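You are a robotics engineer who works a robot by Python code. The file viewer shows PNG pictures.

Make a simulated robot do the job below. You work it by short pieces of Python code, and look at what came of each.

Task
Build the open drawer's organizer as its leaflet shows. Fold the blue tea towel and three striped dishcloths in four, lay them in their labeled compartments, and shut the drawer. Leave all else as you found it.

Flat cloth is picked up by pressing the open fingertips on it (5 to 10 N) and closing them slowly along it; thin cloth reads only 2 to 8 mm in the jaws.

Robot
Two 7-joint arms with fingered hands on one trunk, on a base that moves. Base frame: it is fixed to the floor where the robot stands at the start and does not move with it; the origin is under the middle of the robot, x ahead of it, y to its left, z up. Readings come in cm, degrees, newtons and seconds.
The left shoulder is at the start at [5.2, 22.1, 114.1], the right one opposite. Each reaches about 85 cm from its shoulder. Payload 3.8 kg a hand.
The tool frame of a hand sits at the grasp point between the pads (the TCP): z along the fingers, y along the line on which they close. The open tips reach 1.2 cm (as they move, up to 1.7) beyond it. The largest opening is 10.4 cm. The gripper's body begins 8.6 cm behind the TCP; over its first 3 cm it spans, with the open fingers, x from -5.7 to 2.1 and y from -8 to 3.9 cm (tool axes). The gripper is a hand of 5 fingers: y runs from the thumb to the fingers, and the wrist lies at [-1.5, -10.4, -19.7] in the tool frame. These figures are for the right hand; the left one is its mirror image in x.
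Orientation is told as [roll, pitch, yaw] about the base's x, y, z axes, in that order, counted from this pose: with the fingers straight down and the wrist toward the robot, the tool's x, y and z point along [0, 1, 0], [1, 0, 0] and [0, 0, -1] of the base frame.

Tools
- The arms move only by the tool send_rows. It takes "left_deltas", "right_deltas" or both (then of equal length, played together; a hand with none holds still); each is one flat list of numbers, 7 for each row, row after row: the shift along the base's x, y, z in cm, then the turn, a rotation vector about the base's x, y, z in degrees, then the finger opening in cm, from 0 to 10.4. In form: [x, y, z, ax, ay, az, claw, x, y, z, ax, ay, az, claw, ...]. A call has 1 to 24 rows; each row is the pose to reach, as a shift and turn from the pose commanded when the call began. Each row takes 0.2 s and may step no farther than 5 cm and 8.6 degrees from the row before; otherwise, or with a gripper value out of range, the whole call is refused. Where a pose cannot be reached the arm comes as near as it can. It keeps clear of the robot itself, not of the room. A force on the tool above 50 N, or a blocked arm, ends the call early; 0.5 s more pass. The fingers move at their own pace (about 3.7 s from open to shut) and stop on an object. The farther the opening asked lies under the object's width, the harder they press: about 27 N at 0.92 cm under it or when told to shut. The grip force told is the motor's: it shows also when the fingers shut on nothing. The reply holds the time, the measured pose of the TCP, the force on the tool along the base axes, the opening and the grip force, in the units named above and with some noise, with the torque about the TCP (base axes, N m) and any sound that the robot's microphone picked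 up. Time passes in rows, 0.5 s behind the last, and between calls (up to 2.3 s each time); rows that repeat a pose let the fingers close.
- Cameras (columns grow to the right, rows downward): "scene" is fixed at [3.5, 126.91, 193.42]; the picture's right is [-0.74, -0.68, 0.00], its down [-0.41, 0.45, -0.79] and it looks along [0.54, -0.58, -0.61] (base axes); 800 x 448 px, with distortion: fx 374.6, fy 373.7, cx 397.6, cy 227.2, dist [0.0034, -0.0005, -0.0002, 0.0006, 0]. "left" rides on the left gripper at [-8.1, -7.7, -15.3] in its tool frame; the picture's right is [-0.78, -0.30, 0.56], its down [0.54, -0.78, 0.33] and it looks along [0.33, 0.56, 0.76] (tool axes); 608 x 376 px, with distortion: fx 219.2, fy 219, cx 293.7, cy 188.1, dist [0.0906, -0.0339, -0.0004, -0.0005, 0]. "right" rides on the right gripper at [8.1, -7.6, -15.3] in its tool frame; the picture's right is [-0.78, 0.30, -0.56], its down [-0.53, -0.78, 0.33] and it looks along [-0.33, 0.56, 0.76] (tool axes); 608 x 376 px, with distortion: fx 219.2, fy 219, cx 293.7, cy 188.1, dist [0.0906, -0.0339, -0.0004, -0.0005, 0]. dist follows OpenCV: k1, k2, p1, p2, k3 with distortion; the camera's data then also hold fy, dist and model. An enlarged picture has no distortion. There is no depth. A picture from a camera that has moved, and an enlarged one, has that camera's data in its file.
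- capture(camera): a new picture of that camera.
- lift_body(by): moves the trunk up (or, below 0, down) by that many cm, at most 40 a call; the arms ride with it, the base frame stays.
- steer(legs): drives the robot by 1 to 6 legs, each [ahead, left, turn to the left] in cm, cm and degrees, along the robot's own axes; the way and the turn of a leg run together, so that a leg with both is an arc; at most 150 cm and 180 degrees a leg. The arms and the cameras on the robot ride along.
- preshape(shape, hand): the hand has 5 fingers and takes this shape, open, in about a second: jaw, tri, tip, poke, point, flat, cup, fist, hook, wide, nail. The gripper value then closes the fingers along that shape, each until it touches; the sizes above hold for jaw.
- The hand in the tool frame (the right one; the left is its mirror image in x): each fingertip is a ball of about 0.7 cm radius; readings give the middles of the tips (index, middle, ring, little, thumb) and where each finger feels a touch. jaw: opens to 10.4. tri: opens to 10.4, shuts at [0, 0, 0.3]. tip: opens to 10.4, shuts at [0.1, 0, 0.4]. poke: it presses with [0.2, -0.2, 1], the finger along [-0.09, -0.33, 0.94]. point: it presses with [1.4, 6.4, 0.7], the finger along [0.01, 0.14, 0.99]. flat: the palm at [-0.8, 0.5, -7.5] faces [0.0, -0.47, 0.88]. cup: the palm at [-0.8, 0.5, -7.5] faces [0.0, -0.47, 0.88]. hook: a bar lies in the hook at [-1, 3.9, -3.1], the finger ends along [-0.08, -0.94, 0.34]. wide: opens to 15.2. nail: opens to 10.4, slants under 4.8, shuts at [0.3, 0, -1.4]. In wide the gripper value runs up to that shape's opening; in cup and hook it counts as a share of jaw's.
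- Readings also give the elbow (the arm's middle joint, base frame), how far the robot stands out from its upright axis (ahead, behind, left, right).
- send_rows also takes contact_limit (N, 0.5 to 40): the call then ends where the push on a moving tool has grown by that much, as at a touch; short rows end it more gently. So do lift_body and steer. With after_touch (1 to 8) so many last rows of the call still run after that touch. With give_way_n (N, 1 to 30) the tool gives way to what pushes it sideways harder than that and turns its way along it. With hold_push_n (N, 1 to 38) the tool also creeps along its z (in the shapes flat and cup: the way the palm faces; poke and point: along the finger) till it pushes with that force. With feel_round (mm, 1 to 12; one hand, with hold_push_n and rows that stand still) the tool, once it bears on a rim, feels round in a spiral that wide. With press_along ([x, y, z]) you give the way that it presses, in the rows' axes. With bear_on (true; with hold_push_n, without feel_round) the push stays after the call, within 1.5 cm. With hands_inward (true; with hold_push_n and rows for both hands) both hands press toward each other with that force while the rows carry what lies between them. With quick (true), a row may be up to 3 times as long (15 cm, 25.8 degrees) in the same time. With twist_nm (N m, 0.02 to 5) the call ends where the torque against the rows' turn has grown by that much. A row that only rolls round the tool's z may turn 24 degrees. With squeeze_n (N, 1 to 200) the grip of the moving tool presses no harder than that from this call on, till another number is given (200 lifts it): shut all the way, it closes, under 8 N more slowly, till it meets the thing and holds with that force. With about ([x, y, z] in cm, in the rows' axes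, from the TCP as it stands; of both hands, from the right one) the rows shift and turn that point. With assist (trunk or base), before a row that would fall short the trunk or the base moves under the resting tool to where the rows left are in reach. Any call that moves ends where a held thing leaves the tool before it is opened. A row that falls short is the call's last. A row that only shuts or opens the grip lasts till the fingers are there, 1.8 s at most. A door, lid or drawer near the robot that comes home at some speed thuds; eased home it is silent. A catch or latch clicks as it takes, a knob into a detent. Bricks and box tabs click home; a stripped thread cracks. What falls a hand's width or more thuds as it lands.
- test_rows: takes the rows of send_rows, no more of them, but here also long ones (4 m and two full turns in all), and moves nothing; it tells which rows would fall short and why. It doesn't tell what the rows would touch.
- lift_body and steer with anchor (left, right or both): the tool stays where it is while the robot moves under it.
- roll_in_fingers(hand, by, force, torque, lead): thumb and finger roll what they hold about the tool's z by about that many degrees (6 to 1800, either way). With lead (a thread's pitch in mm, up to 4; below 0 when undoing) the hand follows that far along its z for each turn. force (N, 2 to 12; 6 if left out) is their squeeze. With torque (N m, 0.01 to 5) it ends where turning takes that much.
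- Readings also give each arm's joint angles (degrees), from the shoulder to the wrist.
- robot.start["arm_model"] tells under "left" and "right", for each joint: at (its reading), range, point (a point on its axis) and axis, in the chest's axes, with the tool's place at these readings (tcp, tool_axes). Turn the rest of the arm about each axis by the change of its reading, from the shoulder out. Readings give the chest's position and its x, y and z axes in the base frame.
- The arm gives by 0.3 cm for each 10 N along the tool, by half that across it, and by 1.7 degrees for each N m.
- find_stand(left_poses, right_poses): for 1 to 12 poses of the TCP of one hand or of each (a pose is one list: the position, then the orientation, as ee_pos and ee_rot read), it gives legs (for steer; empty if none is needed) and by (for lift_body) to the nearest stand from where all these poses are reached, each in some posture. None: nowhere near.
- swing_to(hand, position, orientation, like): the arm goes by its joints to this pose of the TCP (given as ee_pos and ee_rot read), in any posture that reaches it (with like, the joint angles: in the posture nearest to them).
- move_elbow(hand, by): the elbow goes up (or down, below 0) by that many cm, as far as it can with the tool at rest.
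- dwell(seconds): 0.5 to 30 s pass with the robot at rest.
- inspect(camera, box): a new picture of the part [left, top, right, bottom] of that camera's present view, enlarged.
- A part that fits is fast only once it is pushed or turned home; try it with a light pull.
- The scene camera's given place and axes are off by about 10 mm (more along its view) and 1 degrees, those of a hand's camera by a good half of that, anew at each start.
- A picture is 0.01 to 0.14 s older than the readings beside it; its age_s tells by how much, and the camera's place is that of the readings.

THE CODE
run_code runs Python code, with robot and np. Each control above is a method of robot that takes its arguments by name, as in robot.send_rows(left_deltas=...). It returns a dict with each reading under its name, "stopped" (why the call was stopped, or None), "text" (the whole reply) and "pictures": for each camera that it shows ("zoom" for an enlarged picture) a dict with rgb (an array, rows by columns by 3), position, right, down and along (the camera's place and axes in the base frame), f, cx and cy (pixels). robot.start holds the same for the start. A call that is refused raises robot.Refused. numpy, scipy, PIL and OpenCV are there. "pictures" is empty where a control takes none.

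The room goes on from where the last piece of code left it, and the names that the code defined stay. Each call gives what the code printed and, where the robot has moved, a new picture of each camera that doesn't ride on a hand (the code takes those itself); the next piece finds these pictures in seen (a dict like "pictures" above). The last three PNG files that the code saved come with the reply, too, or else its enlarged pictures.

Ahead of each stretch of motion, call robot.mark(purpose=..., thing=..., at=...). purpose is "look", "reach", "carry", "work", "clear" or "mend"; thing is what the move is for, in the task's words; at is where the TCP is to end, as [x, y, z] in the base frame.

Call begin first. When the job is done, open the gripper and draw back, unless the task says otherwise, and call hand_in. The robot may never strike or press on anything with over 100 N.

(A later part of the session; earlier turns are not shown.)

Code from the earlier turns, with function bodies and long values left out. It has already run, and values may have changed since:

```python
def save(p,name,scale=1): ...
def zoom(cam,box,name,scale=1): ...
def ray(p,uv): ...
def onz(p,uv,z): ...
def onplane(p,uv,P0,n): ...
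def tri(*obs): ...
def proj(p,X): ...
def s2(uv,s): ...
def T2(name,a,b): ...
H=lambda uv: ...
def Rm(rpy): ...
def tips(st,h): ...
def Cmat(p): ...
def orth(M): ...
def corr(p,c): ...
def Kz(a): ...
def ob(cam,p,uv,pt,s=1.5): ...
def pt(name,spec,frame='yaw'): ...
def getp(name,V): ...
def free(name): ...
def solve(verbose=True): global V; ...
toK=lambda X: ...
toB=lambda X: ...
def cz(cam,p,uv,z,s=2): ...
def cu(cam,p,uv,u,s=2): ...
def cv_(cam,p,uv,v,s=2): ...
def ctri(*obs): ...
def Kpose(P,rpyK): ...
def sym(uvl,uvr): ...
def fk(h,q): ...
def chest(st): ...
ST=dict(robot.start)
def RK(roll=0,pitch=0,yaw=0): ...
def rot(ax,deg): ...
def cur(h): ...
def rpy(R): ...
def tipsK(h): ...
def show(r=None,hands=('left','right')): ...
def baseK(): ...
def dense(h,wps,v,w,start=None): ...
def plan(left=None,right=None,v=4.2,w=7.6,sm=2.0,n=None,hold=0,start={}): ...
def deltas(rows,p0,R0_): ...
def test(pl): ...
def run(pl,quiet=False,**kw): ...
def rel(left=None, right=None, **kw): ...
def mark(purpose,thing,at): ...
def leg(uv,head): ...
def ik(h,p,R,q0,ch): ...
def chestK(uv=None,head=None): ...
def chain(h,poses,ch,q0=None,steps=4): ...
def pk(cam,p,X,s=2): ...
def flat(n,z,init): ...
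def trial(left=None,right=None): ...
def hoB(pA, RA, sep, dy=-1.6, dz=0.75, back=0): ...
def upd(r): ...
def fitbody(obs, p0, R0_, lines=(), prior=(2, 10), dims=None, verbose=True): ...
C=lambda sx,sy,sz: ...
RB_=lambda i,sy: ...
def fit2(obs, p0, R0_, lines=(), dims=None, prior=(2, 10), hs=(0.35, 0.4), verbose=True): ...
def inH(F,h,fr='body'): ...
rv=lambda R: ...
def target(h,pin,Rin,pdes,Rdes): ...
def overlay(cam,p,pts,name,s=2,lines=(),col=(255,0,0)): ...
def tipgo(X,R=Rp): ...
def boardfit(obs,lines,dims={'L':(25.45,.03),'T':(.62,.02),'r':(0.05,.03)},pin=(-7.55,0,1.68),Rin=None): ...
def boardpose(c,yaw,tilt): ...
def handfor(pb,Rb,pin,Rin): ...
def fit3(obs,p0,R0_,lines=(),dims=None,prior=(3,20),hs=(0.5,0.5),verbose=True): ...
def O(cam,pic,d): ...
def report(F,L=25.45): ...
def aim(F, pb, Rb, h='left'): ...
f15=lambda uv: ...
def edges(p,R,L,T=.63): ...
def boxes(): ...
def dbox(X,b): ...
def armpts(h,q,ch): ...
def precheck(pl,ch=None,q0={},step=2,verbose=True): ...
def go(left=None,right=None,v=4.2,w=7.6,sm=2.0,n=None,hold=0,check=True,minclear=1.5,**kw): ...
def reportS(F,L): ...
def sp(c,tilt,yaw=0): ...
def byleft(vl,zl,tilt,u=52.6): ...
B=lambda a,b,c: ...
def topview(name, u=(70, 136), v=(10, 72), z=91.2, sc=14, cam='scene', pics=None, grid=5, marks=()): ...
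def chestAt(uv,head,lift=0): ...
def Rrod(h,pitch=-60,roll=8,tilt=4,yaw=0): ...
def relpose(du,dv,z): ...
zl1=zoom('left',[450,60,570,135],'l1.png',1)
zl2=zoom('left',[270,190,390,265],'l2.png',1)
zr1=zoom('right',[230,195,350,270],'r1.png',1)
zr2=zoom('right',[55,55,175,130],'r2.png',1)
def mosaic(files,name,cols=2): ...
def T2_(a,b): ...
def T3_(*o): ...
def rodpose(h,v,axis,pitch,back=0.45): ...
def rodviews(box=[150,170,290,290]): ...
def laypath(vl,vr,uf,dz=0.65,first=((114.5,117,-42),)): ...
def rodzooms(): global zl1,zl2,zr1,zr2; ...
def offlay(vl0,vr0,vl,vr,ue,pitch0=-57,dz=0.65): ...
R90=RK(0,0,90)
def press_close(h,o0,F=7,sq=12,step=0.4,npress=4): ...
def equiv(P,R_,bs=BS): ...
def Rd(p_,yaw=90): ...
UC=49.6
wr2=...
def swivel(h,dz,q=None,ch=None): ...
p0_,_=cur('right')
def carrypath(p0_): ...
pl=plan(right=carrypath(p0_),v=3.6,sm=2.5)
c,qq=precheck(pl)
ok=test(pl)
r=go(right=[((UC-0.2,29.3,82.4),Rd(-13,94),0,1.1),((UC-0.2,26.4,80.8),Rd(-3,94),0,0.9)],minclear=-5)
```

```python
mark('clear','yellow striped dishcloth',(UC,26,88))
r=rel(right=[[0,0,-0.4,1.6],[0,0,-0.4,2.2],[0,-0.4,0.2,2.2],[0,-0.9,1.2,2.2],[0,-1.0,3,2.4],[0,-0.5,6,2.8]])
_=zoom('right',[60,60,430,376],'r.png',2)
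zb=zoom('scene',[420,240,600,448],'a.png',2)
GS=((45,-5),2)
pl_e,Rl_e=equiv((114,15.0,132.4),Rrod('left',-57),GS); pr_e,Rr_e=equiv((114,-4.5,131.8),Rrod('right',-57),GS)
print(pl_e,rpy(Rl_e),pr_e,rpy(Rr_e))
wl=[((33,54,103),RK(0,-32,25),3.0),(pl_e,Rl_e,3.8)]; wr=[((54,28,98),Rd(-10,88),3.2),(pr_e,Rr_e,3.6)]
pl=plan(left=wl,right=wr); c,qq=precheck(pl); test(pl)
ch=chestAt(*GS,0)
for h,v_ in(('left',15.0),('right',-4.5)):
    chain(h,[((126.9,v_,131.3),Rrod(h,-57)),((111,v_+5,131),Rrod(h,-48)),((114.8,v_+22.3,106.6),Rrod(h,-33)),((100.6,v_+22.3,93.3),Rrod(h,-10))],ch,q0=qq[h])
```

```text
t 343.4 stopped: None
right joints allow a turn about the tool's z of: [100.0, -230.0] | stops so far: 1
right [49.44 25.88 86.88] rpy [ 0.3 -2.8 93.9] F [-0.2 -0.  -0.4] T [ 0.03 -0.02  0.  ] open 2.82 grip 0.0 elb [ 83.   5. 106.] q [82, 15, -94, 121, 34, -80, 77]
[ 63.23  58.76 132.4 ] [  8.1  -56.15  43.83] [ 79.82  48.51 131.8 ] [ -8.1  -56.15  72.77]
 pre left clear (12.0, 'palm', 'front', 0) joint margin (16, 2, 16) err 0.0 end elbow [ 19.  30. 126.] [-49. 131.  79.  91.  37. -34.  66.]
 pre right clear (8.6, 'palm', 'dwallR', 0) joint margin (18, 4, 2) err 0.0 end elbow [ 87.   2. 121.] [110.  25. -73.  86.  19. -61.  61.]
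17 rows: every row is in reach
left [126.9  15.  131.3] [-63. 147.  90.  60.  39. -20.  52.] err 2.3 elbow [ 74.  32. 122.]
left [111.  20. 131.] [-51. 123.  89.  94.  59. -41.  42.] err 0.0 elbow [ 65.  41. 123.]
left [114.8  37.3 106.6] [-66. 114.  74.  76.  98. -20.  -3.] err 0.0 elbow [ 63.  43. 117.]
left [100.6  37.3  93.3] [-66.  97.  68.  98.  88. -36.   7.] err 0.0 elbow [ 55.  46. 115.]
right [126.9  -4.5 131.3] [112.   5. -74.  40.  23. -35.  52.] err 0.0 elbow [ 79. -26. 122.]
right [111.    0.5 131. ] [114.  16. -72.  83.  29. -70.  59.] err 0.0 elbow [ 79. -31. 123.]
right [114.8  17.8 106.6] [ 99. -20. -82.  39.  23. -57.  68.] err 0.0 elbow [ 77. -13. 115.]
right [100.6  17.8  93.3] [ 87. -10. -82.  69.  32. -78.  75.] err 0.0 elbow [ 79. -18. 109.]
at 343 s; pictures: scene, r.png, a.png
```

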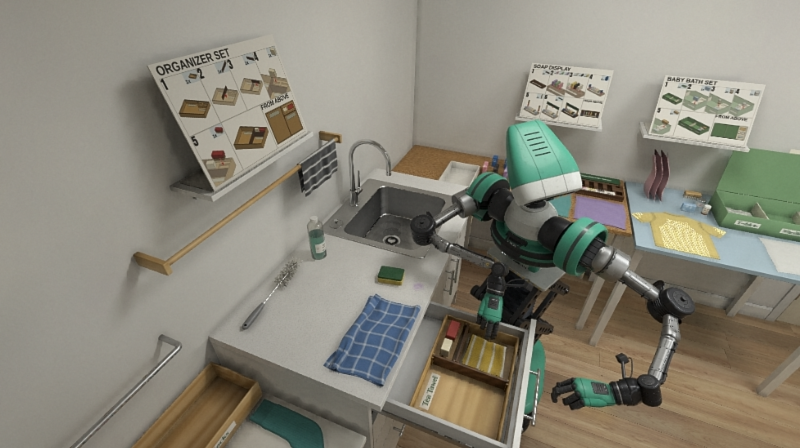

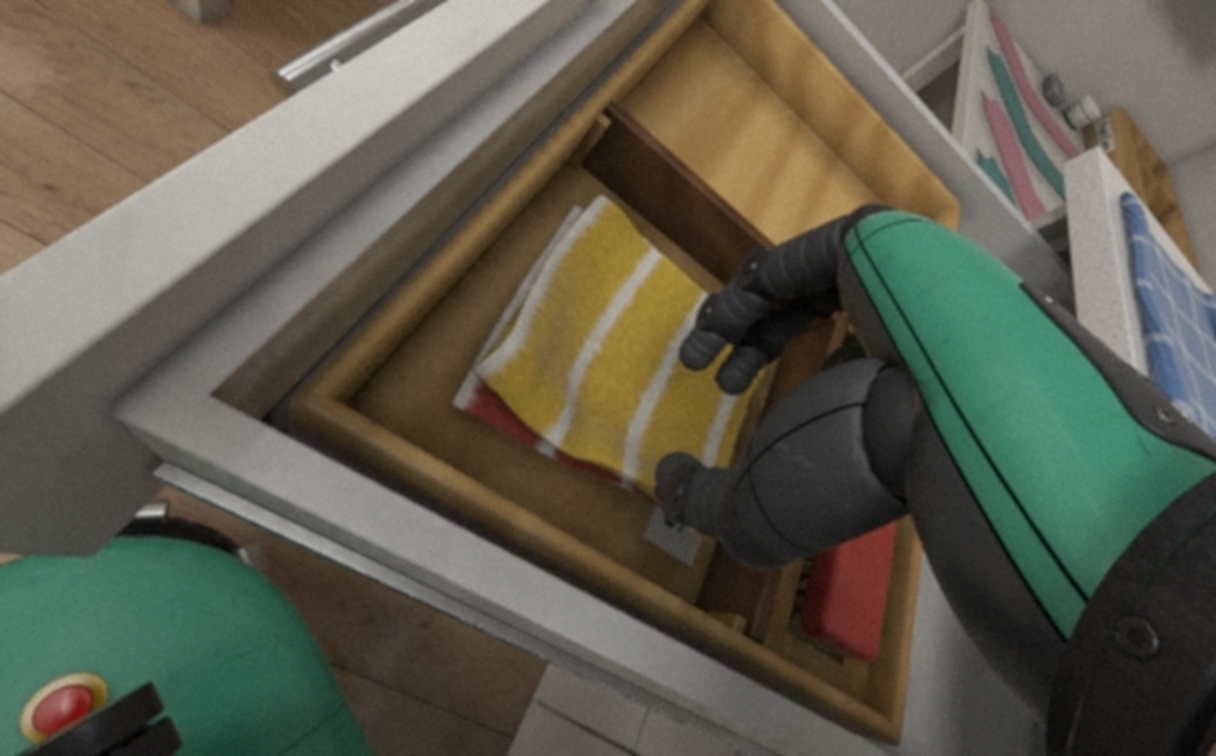

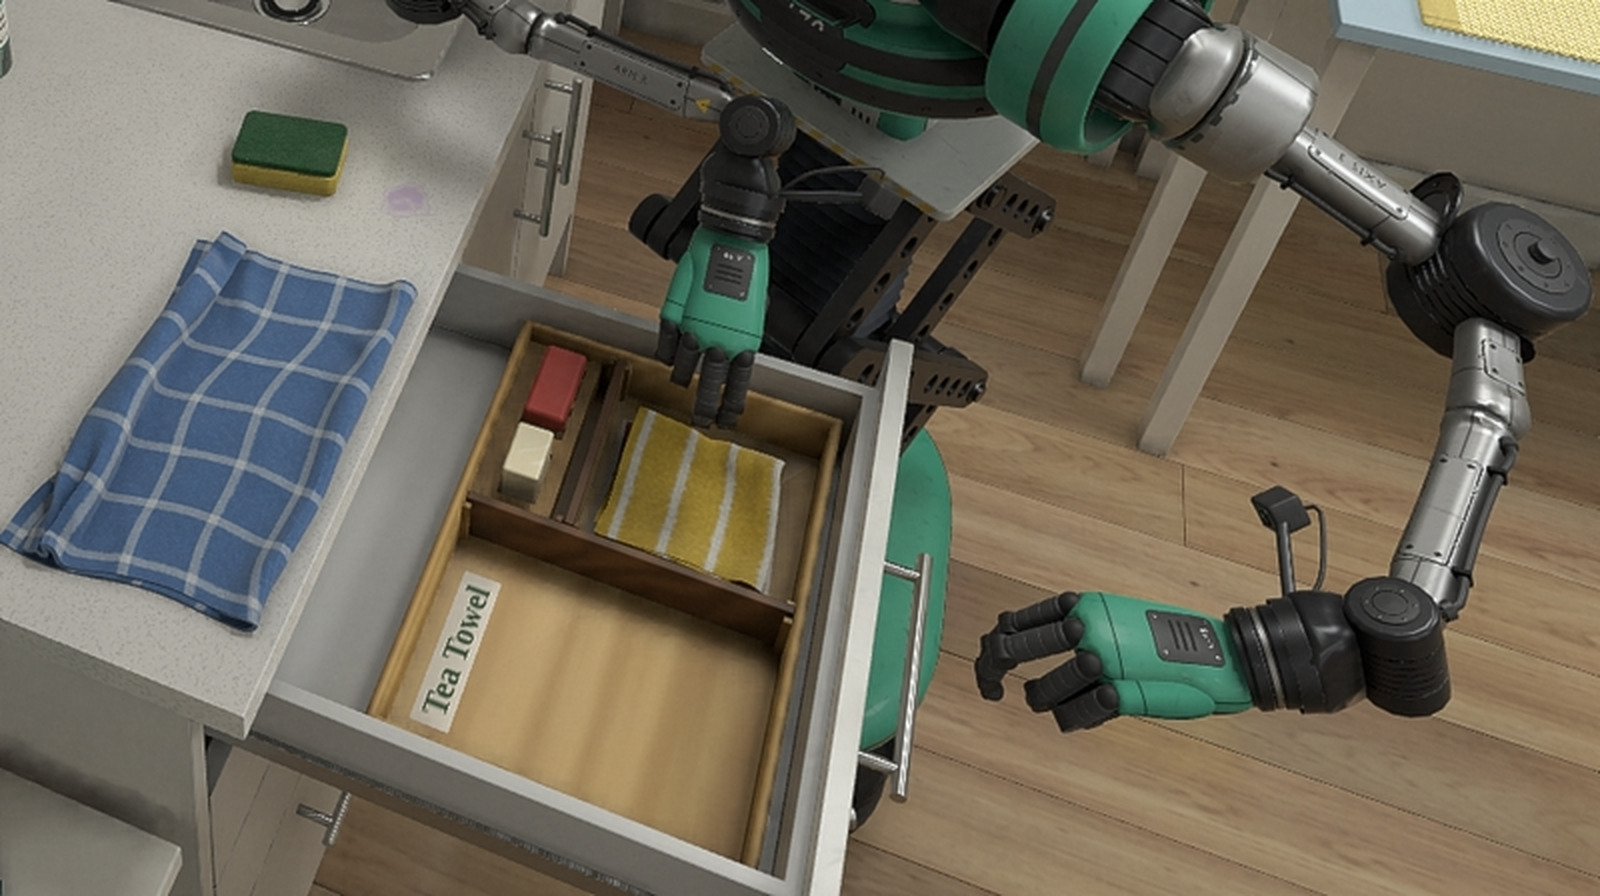

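```python
ch=chestK()
qL,e,el=ik('left',pl_e,Rl_e,np.array([97,40,-54,89,24,-54,42.]),ch); print(qL.round(0),e,el.round(0))
q0_=np.array(ST['left_joint angles'],float)
for t_ in np.linspace(0,1,9):
    q=q0_+(qL-q0_)*t_; a,B_,_p=fk('left',q); A=armpts('left',q,ch)
    m=min((round(float(dbox(X,b)-rad),1),n,bn) for n,(X,rad) in A.items() for bn,b in boxes().items())
    print(round(t_,2),(ch[0]+ch[1]@a).round(0),'elbow',A['elbow'][0].round(0),m)
Rp=robot.capture(camera='right')['pictures']['right']; save(Rp,'r.png',2)
Lp=robot.capture(camera='left')['pictures']['left']; save(Lp,'l.png',2)
```

```text
[ 96.  43. -53.  91.  33. -47.  37.] 0.0003456377290652879 [ 23.  34. 116.]
0.0 [27. 45. 90.] elbow [  0.  10. 105.] (11.8, 'palm', 'front')
0.12 [30. 47. 89.] elbow [  2.  12. 101.] (8.5, 'palm', 'front')
0.25 [35. 50. 89.] elbow [ 5. 15. 99.] (5.5, 'palm', 'front')
0.38 [41. 53. 91.] elbow [ 8. 19. 98.] (6.3, 'palm', 'front')
0.5 [47. 56. 96.] elbow [12. 23. 98.] (11.2, 'palm', 'front')
0.62 [ 52.  58. 102.] elbow [ 15.  27. 100.] (17.8, 'fore', 'front')
0.75 [ 57.  60. 111.] elbow [ 19.  31. 104.] (18.2, 'elbow', 'front')
0.88 [ 61.  60. 121.] elbow [ 21.  33. 109.] (20.6, 'elbow', 'front')
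1.0 [ 63.  59. 132.] elbow [ 23.  34. 116.] (24.9, 'upper', 'front')
at 343 s; pictures: r.png, l.png
```

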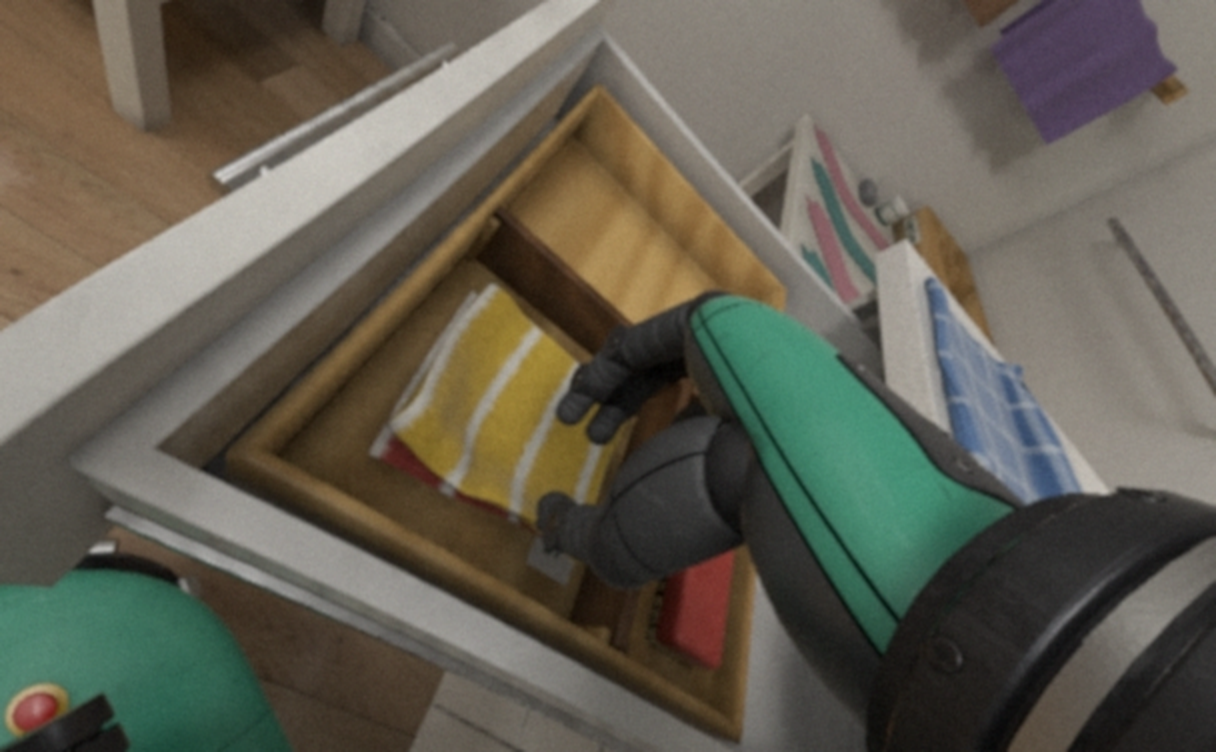

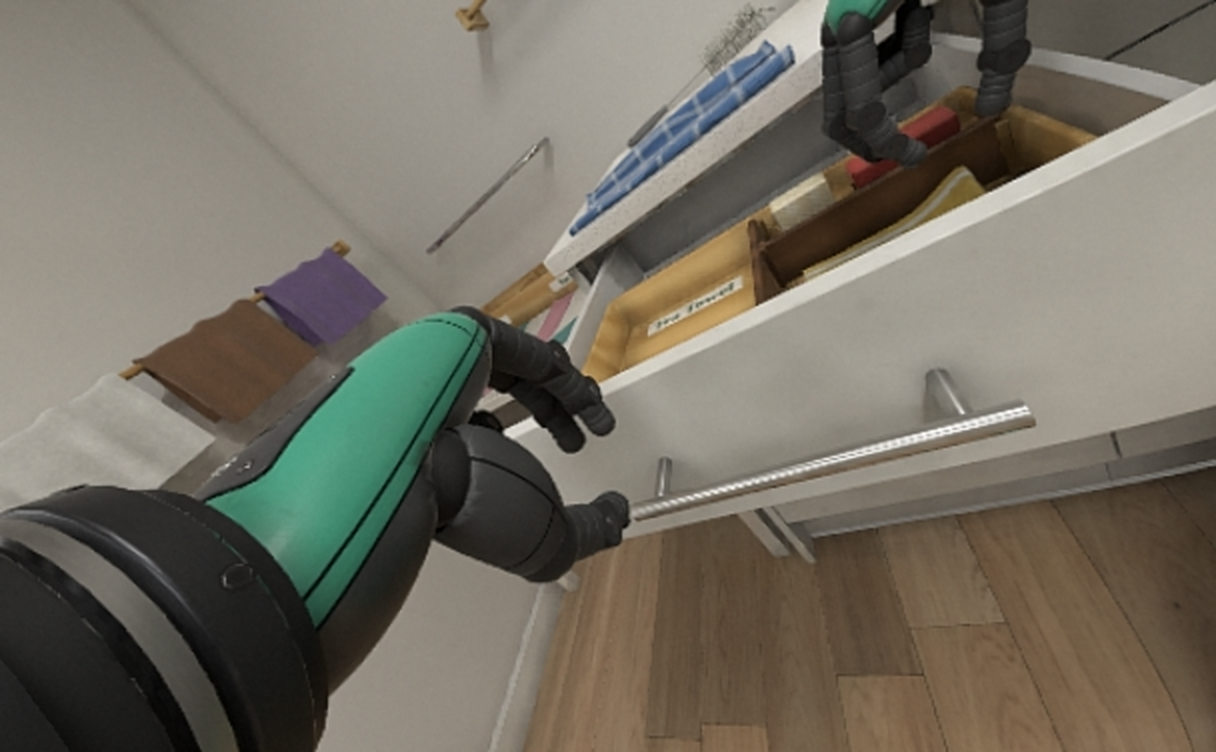

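```python
b_,hd=baseK()
for z_ in (12,18,24):
    print(z_,[ (lambda X:(round(float(np.linalg.norm(X[:2]-b_)),1),round(float(np.degrees(np.arctan2(*(X[:2]-b_)[::-1]))-hd))))(cz('right',Rp,uv,z_)) for uv in [(75,575),(150,580),(200,630),(250,720),(110,548),(180,580)]])
print('plinth/door bottom by left cam',[cz('left',Lp,uv,0).round(1) for uv in [(815,540),(1000,512),(1210,468)]],[cu('left',Lp,uv,77.7).round(1) for uv in [(900,505),(1118,458)]])
zb=zoom('scene',[425,270,485,350],'a.png',1)
```

```text
12 [(30.7, 67), (29.4, 53), (24.5, 35), (20.5, 0), (33.6, 62), (29.7, 47)]
18 [(30.2, 65), (29.2, 51), (24.7, 35), (20.7, 3), (33.0, 60), (29.5, 46)]
24 [(29.7, 63), (29.0, 50), (24.9, 35), (21.0, 6), (32.4, 59), (29.3, 45)]
plinth/door bottom by left cam [array([83.7, 65.5,  0. ]), array([83.2, 31.8,  0. ]), array([83.9,  3.9,  0. ])] [array([77.7, 44.8, 14.9]), array([77.7, 15.9, 15.9])]
at 343 s; pictures: a.png
```

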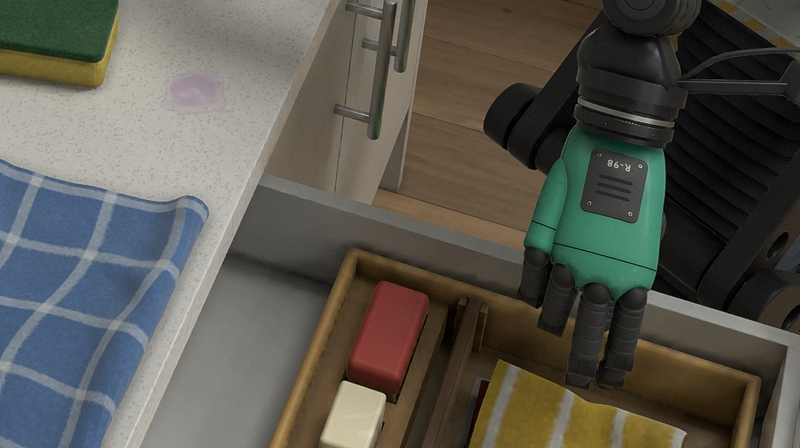

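```python
mark('reach','grey striped dishcloth on the rail',(126.9,15,131.5))
r=go(left=[((31,51,103),RK(0,-35,20),3.8)],right=wr)
if not r['stopped']:
    P_=Kpose(pl_e,list(rpy(Rl_e)))
    r=upd(robot.swing_to(hand='left',position=P_[:3],orientation=P_[3:],like=[float(x) for x in qL])); show(r)
    print(leg(*GS))
```

```text
pre left clear (11.9, 'palm', 'front', 0) joint margin (24, 1, 0) err 0.0 end elbow [  0.  15. 108.] [-38.  71.  55. 102. 137. -52. -62.]
 pre right clear (8.6, 'palm', 'dwallR', 0) joint margin (18, 4, 2) err 0.0 end elbow [ 87.   2. 121.] [110.  25. -73.  86.  19. -61.  61.]
17 rows: every row is in reach
t 347.2 stopped: None
left joints allow a turn about the tool's z of: [130.0, -40.0] | right joints allow a turn about the tool's z of: [100.0, -110.0] | stops so far: 1
left [ 30.96  51.01 103.03] rpy [ -0.  -34.9  20.3] F [-0.1 -0.2 -0.1] T [-0.03  0.01  0.04] open 3.63 grip 0.0 elb [  0.  15. 108.] q [-38, 70, 55, 102, 136, -52, -61]
right [ 79.83  48.58 131.76] rpy [ -7.9 -56.3  72.6] F [-0.3 -0.3 -0.5] T [ 0.05 -0.03 -0.03] open 3.63 grip 0.0 elb [ 87.   2. 121.] q [109, 24, -72, 86, 19, -61, 61]
t 352.7 stopped: None
stops so far: 1
left [ 63.18  58.73 132.4 ] rpy [  7.7 -56.1  44. ] F [-0.1 -0.2 -0.6] T [ 0.02 -0.05  0.09] open 3.66 grip 0.0 elb [ 21.  33. 117.] q [102, 46, -61, 91, 35, -45, 43]
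right [ 79.86  48.57 131.72] rpy [ -7.9 -56.3  72.6] F [ 0.   0.1 -0.4] T [ 0.05 -0.04  0.01] open 3.63 grip 0.0 elb [ 87.   2. 121.] q [109, 24, -72, 86, 19, -61, 61]
[3.8, 4.3, -58.3]
at 353 s; pictures: scene
```

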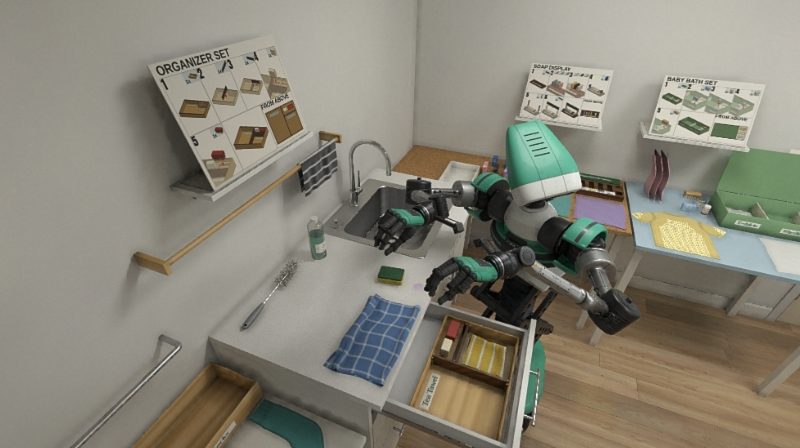

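```python
r=upd(robot.steer(legs=[leg(*GS)])); show(r); print(baseK())
Lp=robot.capture(camera='left')['pictures']['left']; Rp=robot.capture(camera='right')['pictures']['right']
rodzooms()
zs=zoom('scene',[280,115,400,215],'a.png',2)
overlay('scene',zs,np.vstack([tipsK('left')[[0,1,4]],tipsK('right')[[0,1,4]]]),'a.png',2)
save(Lp,'l.png',2)
```

```text
t 355.9 stopped: None
stops so far: 1
left [114.42  13.76 132.4 ] rpy [  7.7 -56.2 -15.2] F [-0.4 -0.1 -0.6] T [-0.04 -0.06  0.1 ] open 3.66 grip 0.0 elb [ 71.  37. 118.] q [102, 46, -61, 91, 35, -45, 43]
right [114.24  -5.74 131.75] rpy [ -7.9 -56.3  13.5] F [ 0.   0.  -0.5] T [ 0.   -0.05  0.02] open 3.63 grip 0.0 elb [ 78. -36. 121.] q [109, 24, -72, 86, 19, -61, 61]
(array([44.76, -5.37]), 1.1999999999999993)
at 356 s; pictures: scene, m.png, a.png, l.png
```

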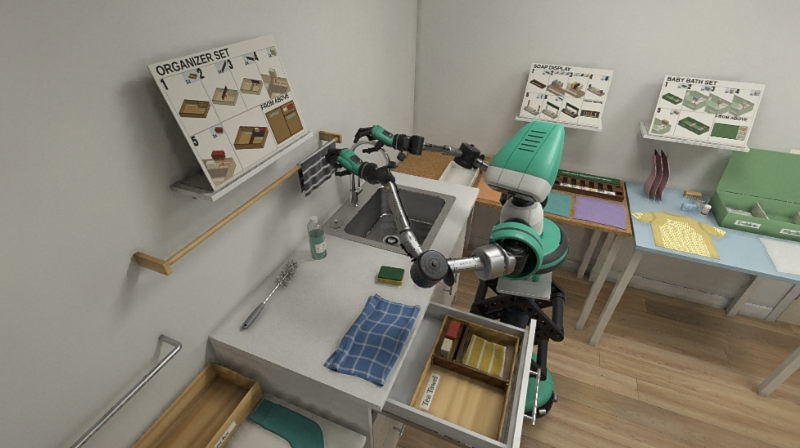

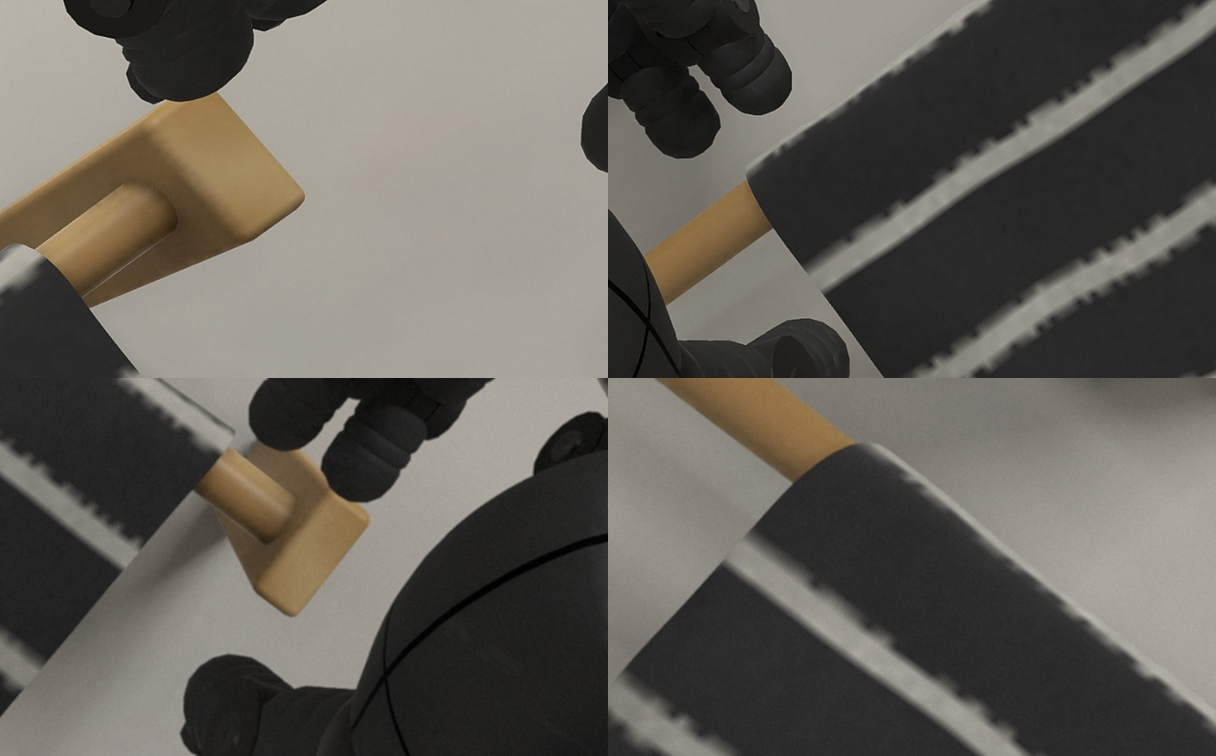

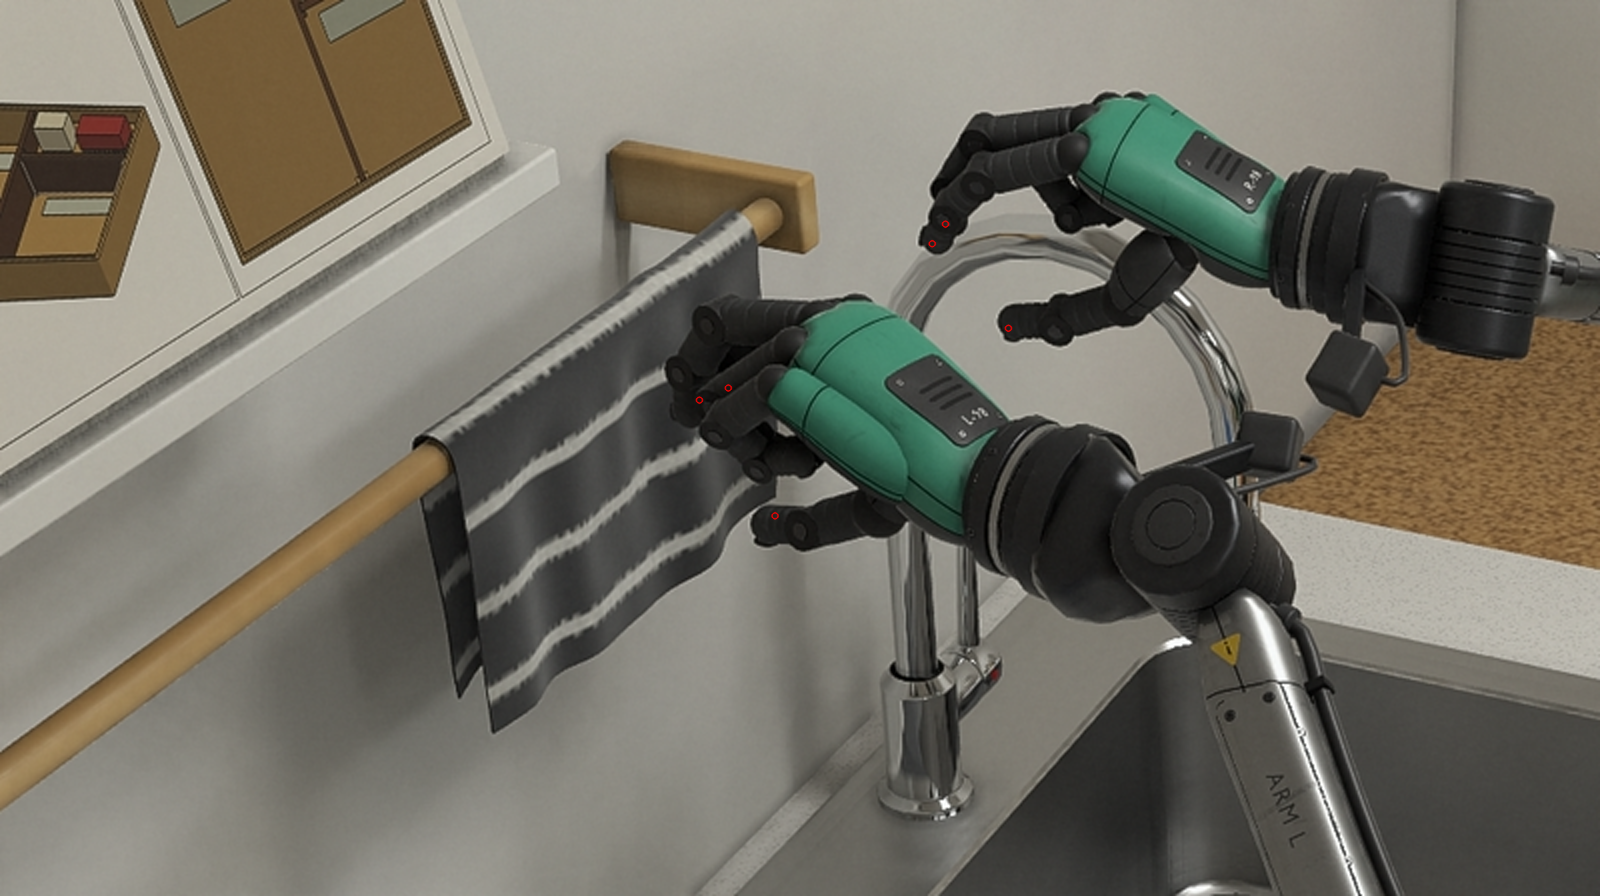

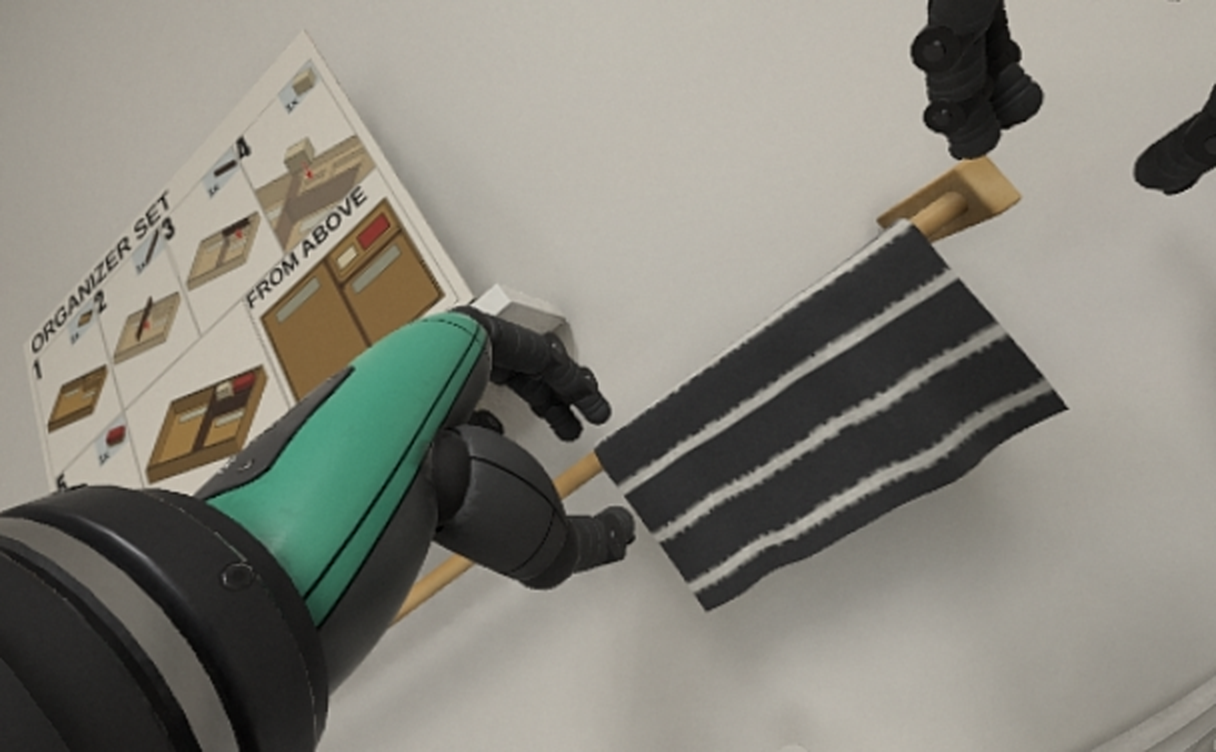

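```python
uu=127.2
print('rod centre L',cu('left',zl1,(105,240),uu,1).round(2),cu('left',zl2,(110,232),uu,1).round(2),'R',cu('right',zr1,(245,115),uu,1).round(2),cu('right',zr2,(180,57),uu,1).round(2))
print('left edge by L',cu('left',zl2,(153,204),125.95,1).round(2),'by R',cu('right',zr2,(214,82),125.95,1).round(2),'| right edge by L',cu('left',zl1,(63,273),125.95,1).round(2),'by R',cu('right',zr1,(212,89),125.95,1).round(2))
print('stripe L end',T3_(('scene',zs,(468,521),2),('left',zl2,(206,282),1)),T3_(('scene',zs,(468,521),2),('right',zr2,(127,172),1)))
print('bracket',T3_(('scene',zs,(817,243),2),('left',zl1,(304,198),1)),T3_(('scene',zs,(817,243),2),('right',zr1,(293,238),1)))
pL,RL_,aL=rodpose('left',14.9,(127.2,131.2),-57); pR,RR_,aR=rodpose('right',-4.5,(127.2,130.6),-57)
pl=plan(left=[(pL-3.5*aL,RL_,3.7),(pL,RL_,3.7,1.3)],right=[(pR-3.5*aR,RR_,3.6),(pR,RR_,3.6,1.3)],v=3); precheck(pl); test(pl)
```

```text
rod centre L [127.2   -9.1  131.09] [127.2   18.62 131.29] R [127.2   -7.79 131.25] [127.2   19.25 131.25]
left edge by L [125.95  16.71 131.33] by R [125.95  17.7  131.36] | right edge by L [125.95  -7.32 131.18] by R [125.95  -6.31 131.36]
stripe L end (array([126.03,  16.94, 128.58]), [0.15, 0.15]) (array([125.58,  17.53, 128.78]), [0.02, 0.02])
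bracket (array([125.63, -11.61, 129.23]), [0.22, 0.22]) (array([125.01, -10.36, 129.62]), [0.0, 0.0])
 pre left clear (0.7, 'palm', 'shelf', 4) joint margin (48, 4, 7) err 0.0 end elbow [ 76.  28. 120.] [107.  25. -66.  50.  45. -26.  25.]
 pre right clear (3.0, 'palm', 'shelf', 4) joint margin (26, 2, 7) err 0.0 end elbow [ 79. -25. 122.] [111.   3. -74.  39.  21. -34.  52.]
8 rows: every row is in reach
at 356 s; pictures: scene
```

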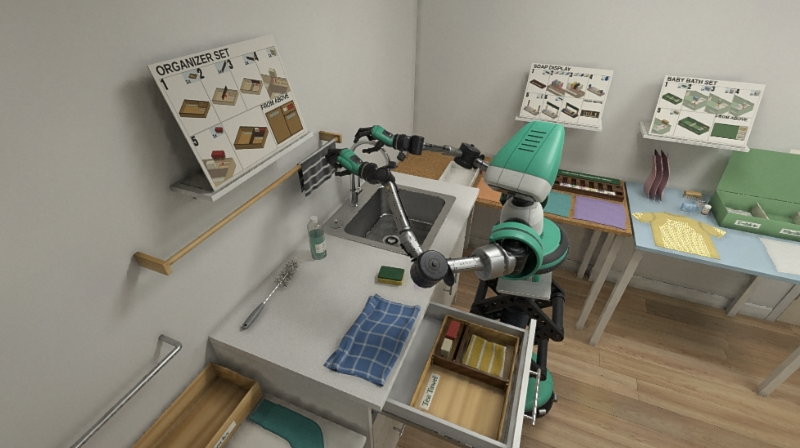

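```python
pL,RL_,aL=rodpose('left',14.6,(127.2,131.25),-57); pR,RR_,aR=rodpose('right',-4.15,(127.25,130.85),-57)
mark('reach','grey striped dishcloth on the rail',pL)
r=go(left=[(pL-3.2*aL,RL_,3.7),(pL,RL_,3.7,1.3)],right=[(pR-3.2*aR,RR_,3.6),(pR,RR_,3.6,1.3)],v=3,minclear=0.3)
if not r['stopped']:
    mark('work','grey striped dishcloth (pinch its middle line and draw it off the rail)',pL-8*aL)
    r=rel(left=[[0,0,0,o] for o in (3.1,2.5,1.9,0)],right=[[0,0,0,o] for o in (3.1,2.5,1.9,0)],squeeze_n=8)
    print(ST['left_fingertips'],ST['right_fingertips']); print(tipsK('left')[[0,1,4]].round(2),tipsK('right')[[0,1,4]].round(2))
_=rodviews([275,110,395,215])
```

```text
pre left clear (0.7, 'palm', 'shelf', 4) joint margin (48, 4, 7) err 0.0 end elbow [ 76.  27. 120.] [107.  25. -66.  50.  44. -27.  25.]
 pre right clear (2.6, 'palm', 'shelf', 4) joint margin (25, 2, 7) err 0.0 end elbow [ 79. -25. 122.] [111.   2. -73.  37.  22. -34.  52.]
8 rows: every row is in reach
t 358.6 stopped: None
left joints allow a turn about the tool's z of: [0.0, -70.0] | right joints allow a turn about the tool's z of: [30.0, -10.0] | stops so far: 1
left [126.97  14.55 131.49] rpy [  7.9 -56.2 -14.4] F [-0.4 -0.4 -0.3] T [-0.01 -0.01  0.15] open 3.66 grip 0.1 elb [ 77.  27. 120.] q [106, 24, -64, 50, 44, -27, 24]
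right [126.94  -4.12 131.12] rpy [ -7.9 -55.9  14.5] F [ 0.   0.1 -0.4] T [-0.   -0.06 -0.01] open 3.63 grip 0.1 elb [ 79. -25. 122.] q [111, 2, -73, 37, 22, -34, 51]
t 362.2 stopped: None
right_touch: [[1.07, 0.44, 0.75], -, -, -, -] | left joints allow a turn about the tool's z of: [0.0, -70.0] | right joints allow a turn about the tool's z of: [30.0, -10.0] | stops so far: 1
left [126.88  14.58 131.52] rpy [  7.9 -56.2 -14.3] F [ 0.2  0.7 -0.2] T [-0.04  0.01  0.13] open 1.71 grip 8.0 elb [ 77.  27. 120.] q [106, 24, -64, 50, 44, -27, 24]
right [126.8   -4.14 131.43] rpy [ -7.8 -56.3  14.4] F [-0.6 -0.8  4.4] T [ 0.04 -0.05 -0.03] open 0.69 grip 7.8 elb [ 79. -25. 122.] q [111, 2, -72, 37, 22, -34, 51]
[[-0.97, 1.6, 0.43], [0.95, 1.49, 0.31], [2.48, -0.37, -6.64], [3.67, -0.58, -7.15], [-0.11, -1.61, 0.31]] [[0.96, 0.89, 0.54], [-0.86, 0.78, 0.46], [-2.37, -0.69, -5.93], [-3.58, -0.79, -6.63], [-0.01, -2.1, 0.41]]
[[127.97  13.37 132.54]
 [128.07  15.29 132.66]
 [126.26  14.67 130.  ]] [[127.59  -3.03 131.8 ]
 [127.72  -4.84 131.89]
 [126.01  -4.41 129.46]]
at 363 s; pictures: scene, m.png, a.png
```

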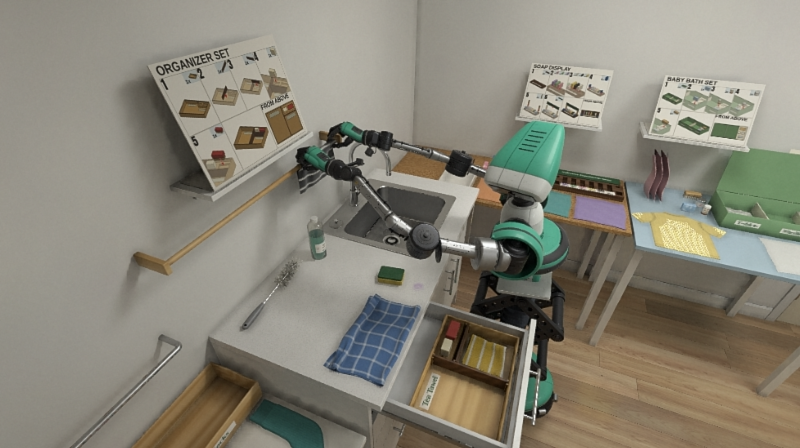

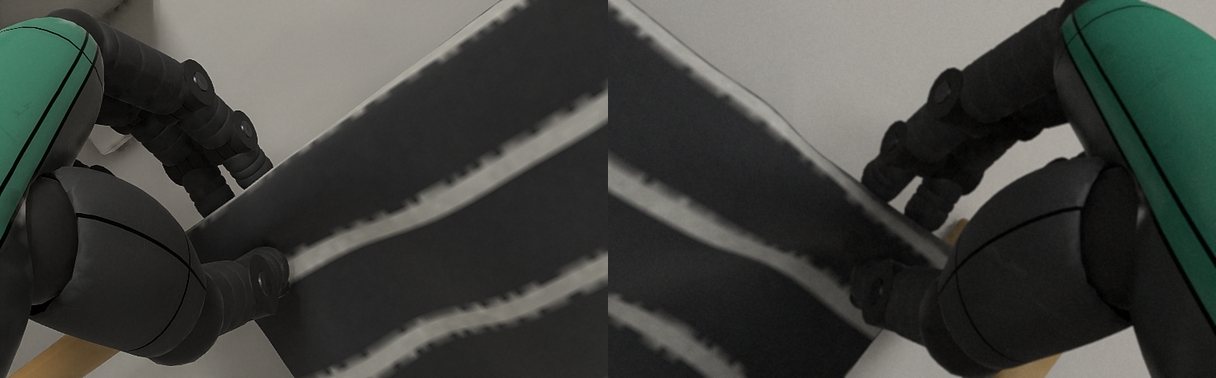

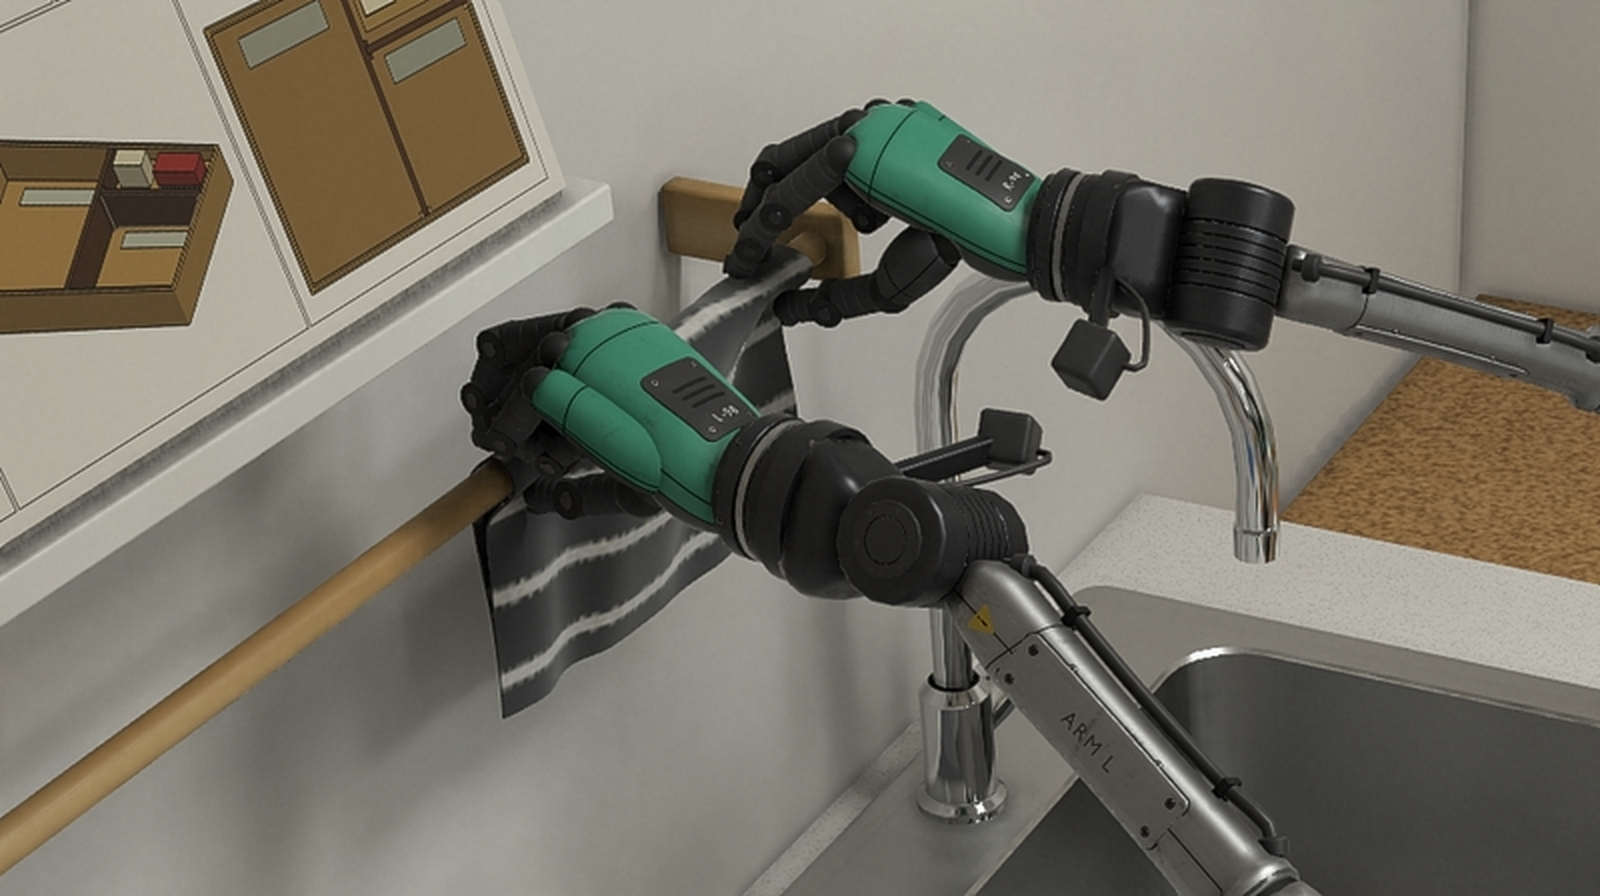

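```python
r=rel(left=[list(-aL*0.18*(i+1))+[0] for i in range(11)],right=[list(-aR*0.18*(i+1))+[0] for i in range(11)],squeeze_n=10)
print(ST['left_fingertips'],ST['right_fingertips'])
_=rodviews([275,110,395,215])
wl,wr=offlay(14.6,-4.15,35.6,16.7,100.6,dz=0.55)
pl=plan(left=wl,right=wr,sm=2.5); c,_=precheck(pl); ok=test(pl)
```

```text
t 365.7 stopped: None
left joints allow a turn about the tool's z of: [0.0, -70.0] | right joints allow a turn about the tool's z of: [40.0, -20.0] | stops so far: 1
left [125.28  14.54 132.62] rpy [  8.  -56.2 -14.5] F [-0.3  0.1 -0.4] T [-0.03 -0.04  0.04] open 0.93 grip 9.8 elb [ 76.  29. 120.] q [108, 28, -66, 56, 43, -30, 28]
right [125.27  -4.13 132.26] rpy [ -7.9 -56.3  14.5] F [ 0.   0.1 -0.4] T [ 0.   -0.05  0.02] open 0.0 grip 9.8 elb [ 79. -27. 122.] q [111, 6, -72, 46, 21, -38, 52]
[[-0.96, 0.94, 0.37], [0.86, 0.93, 0.29], [2.48, -0.37, -6.64], [3.67, -0.58, -7.15], [-0.22, -0.62, 0.12]] [[0.83, 0.09, 0.34], [-0.87, 0.16, 0.4], [-2.57, -0.4, -6.47], [-3.73, -0.65, -7.0], [0.06, -1.23, 0.28]]
 pre left clear (0.7, 'palm', 'shelf', 0) joint margin (44, 4, 32) err 0.0 end elbow [ 55.  46. 113.] [ 79.  83. -75. 100.  82. -40.  10.]
 pre right clear (2.6, 'palm', 'shelf', 0) joint margin (7, 2, 20) err 0.0 end elbow [ 78. -19. 108.] [ 85.  -9. -81.  70.  30. -78.  74.]
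34 rows: every row is in reach
at 368 s; pictures: scene, m.png, a.png
```

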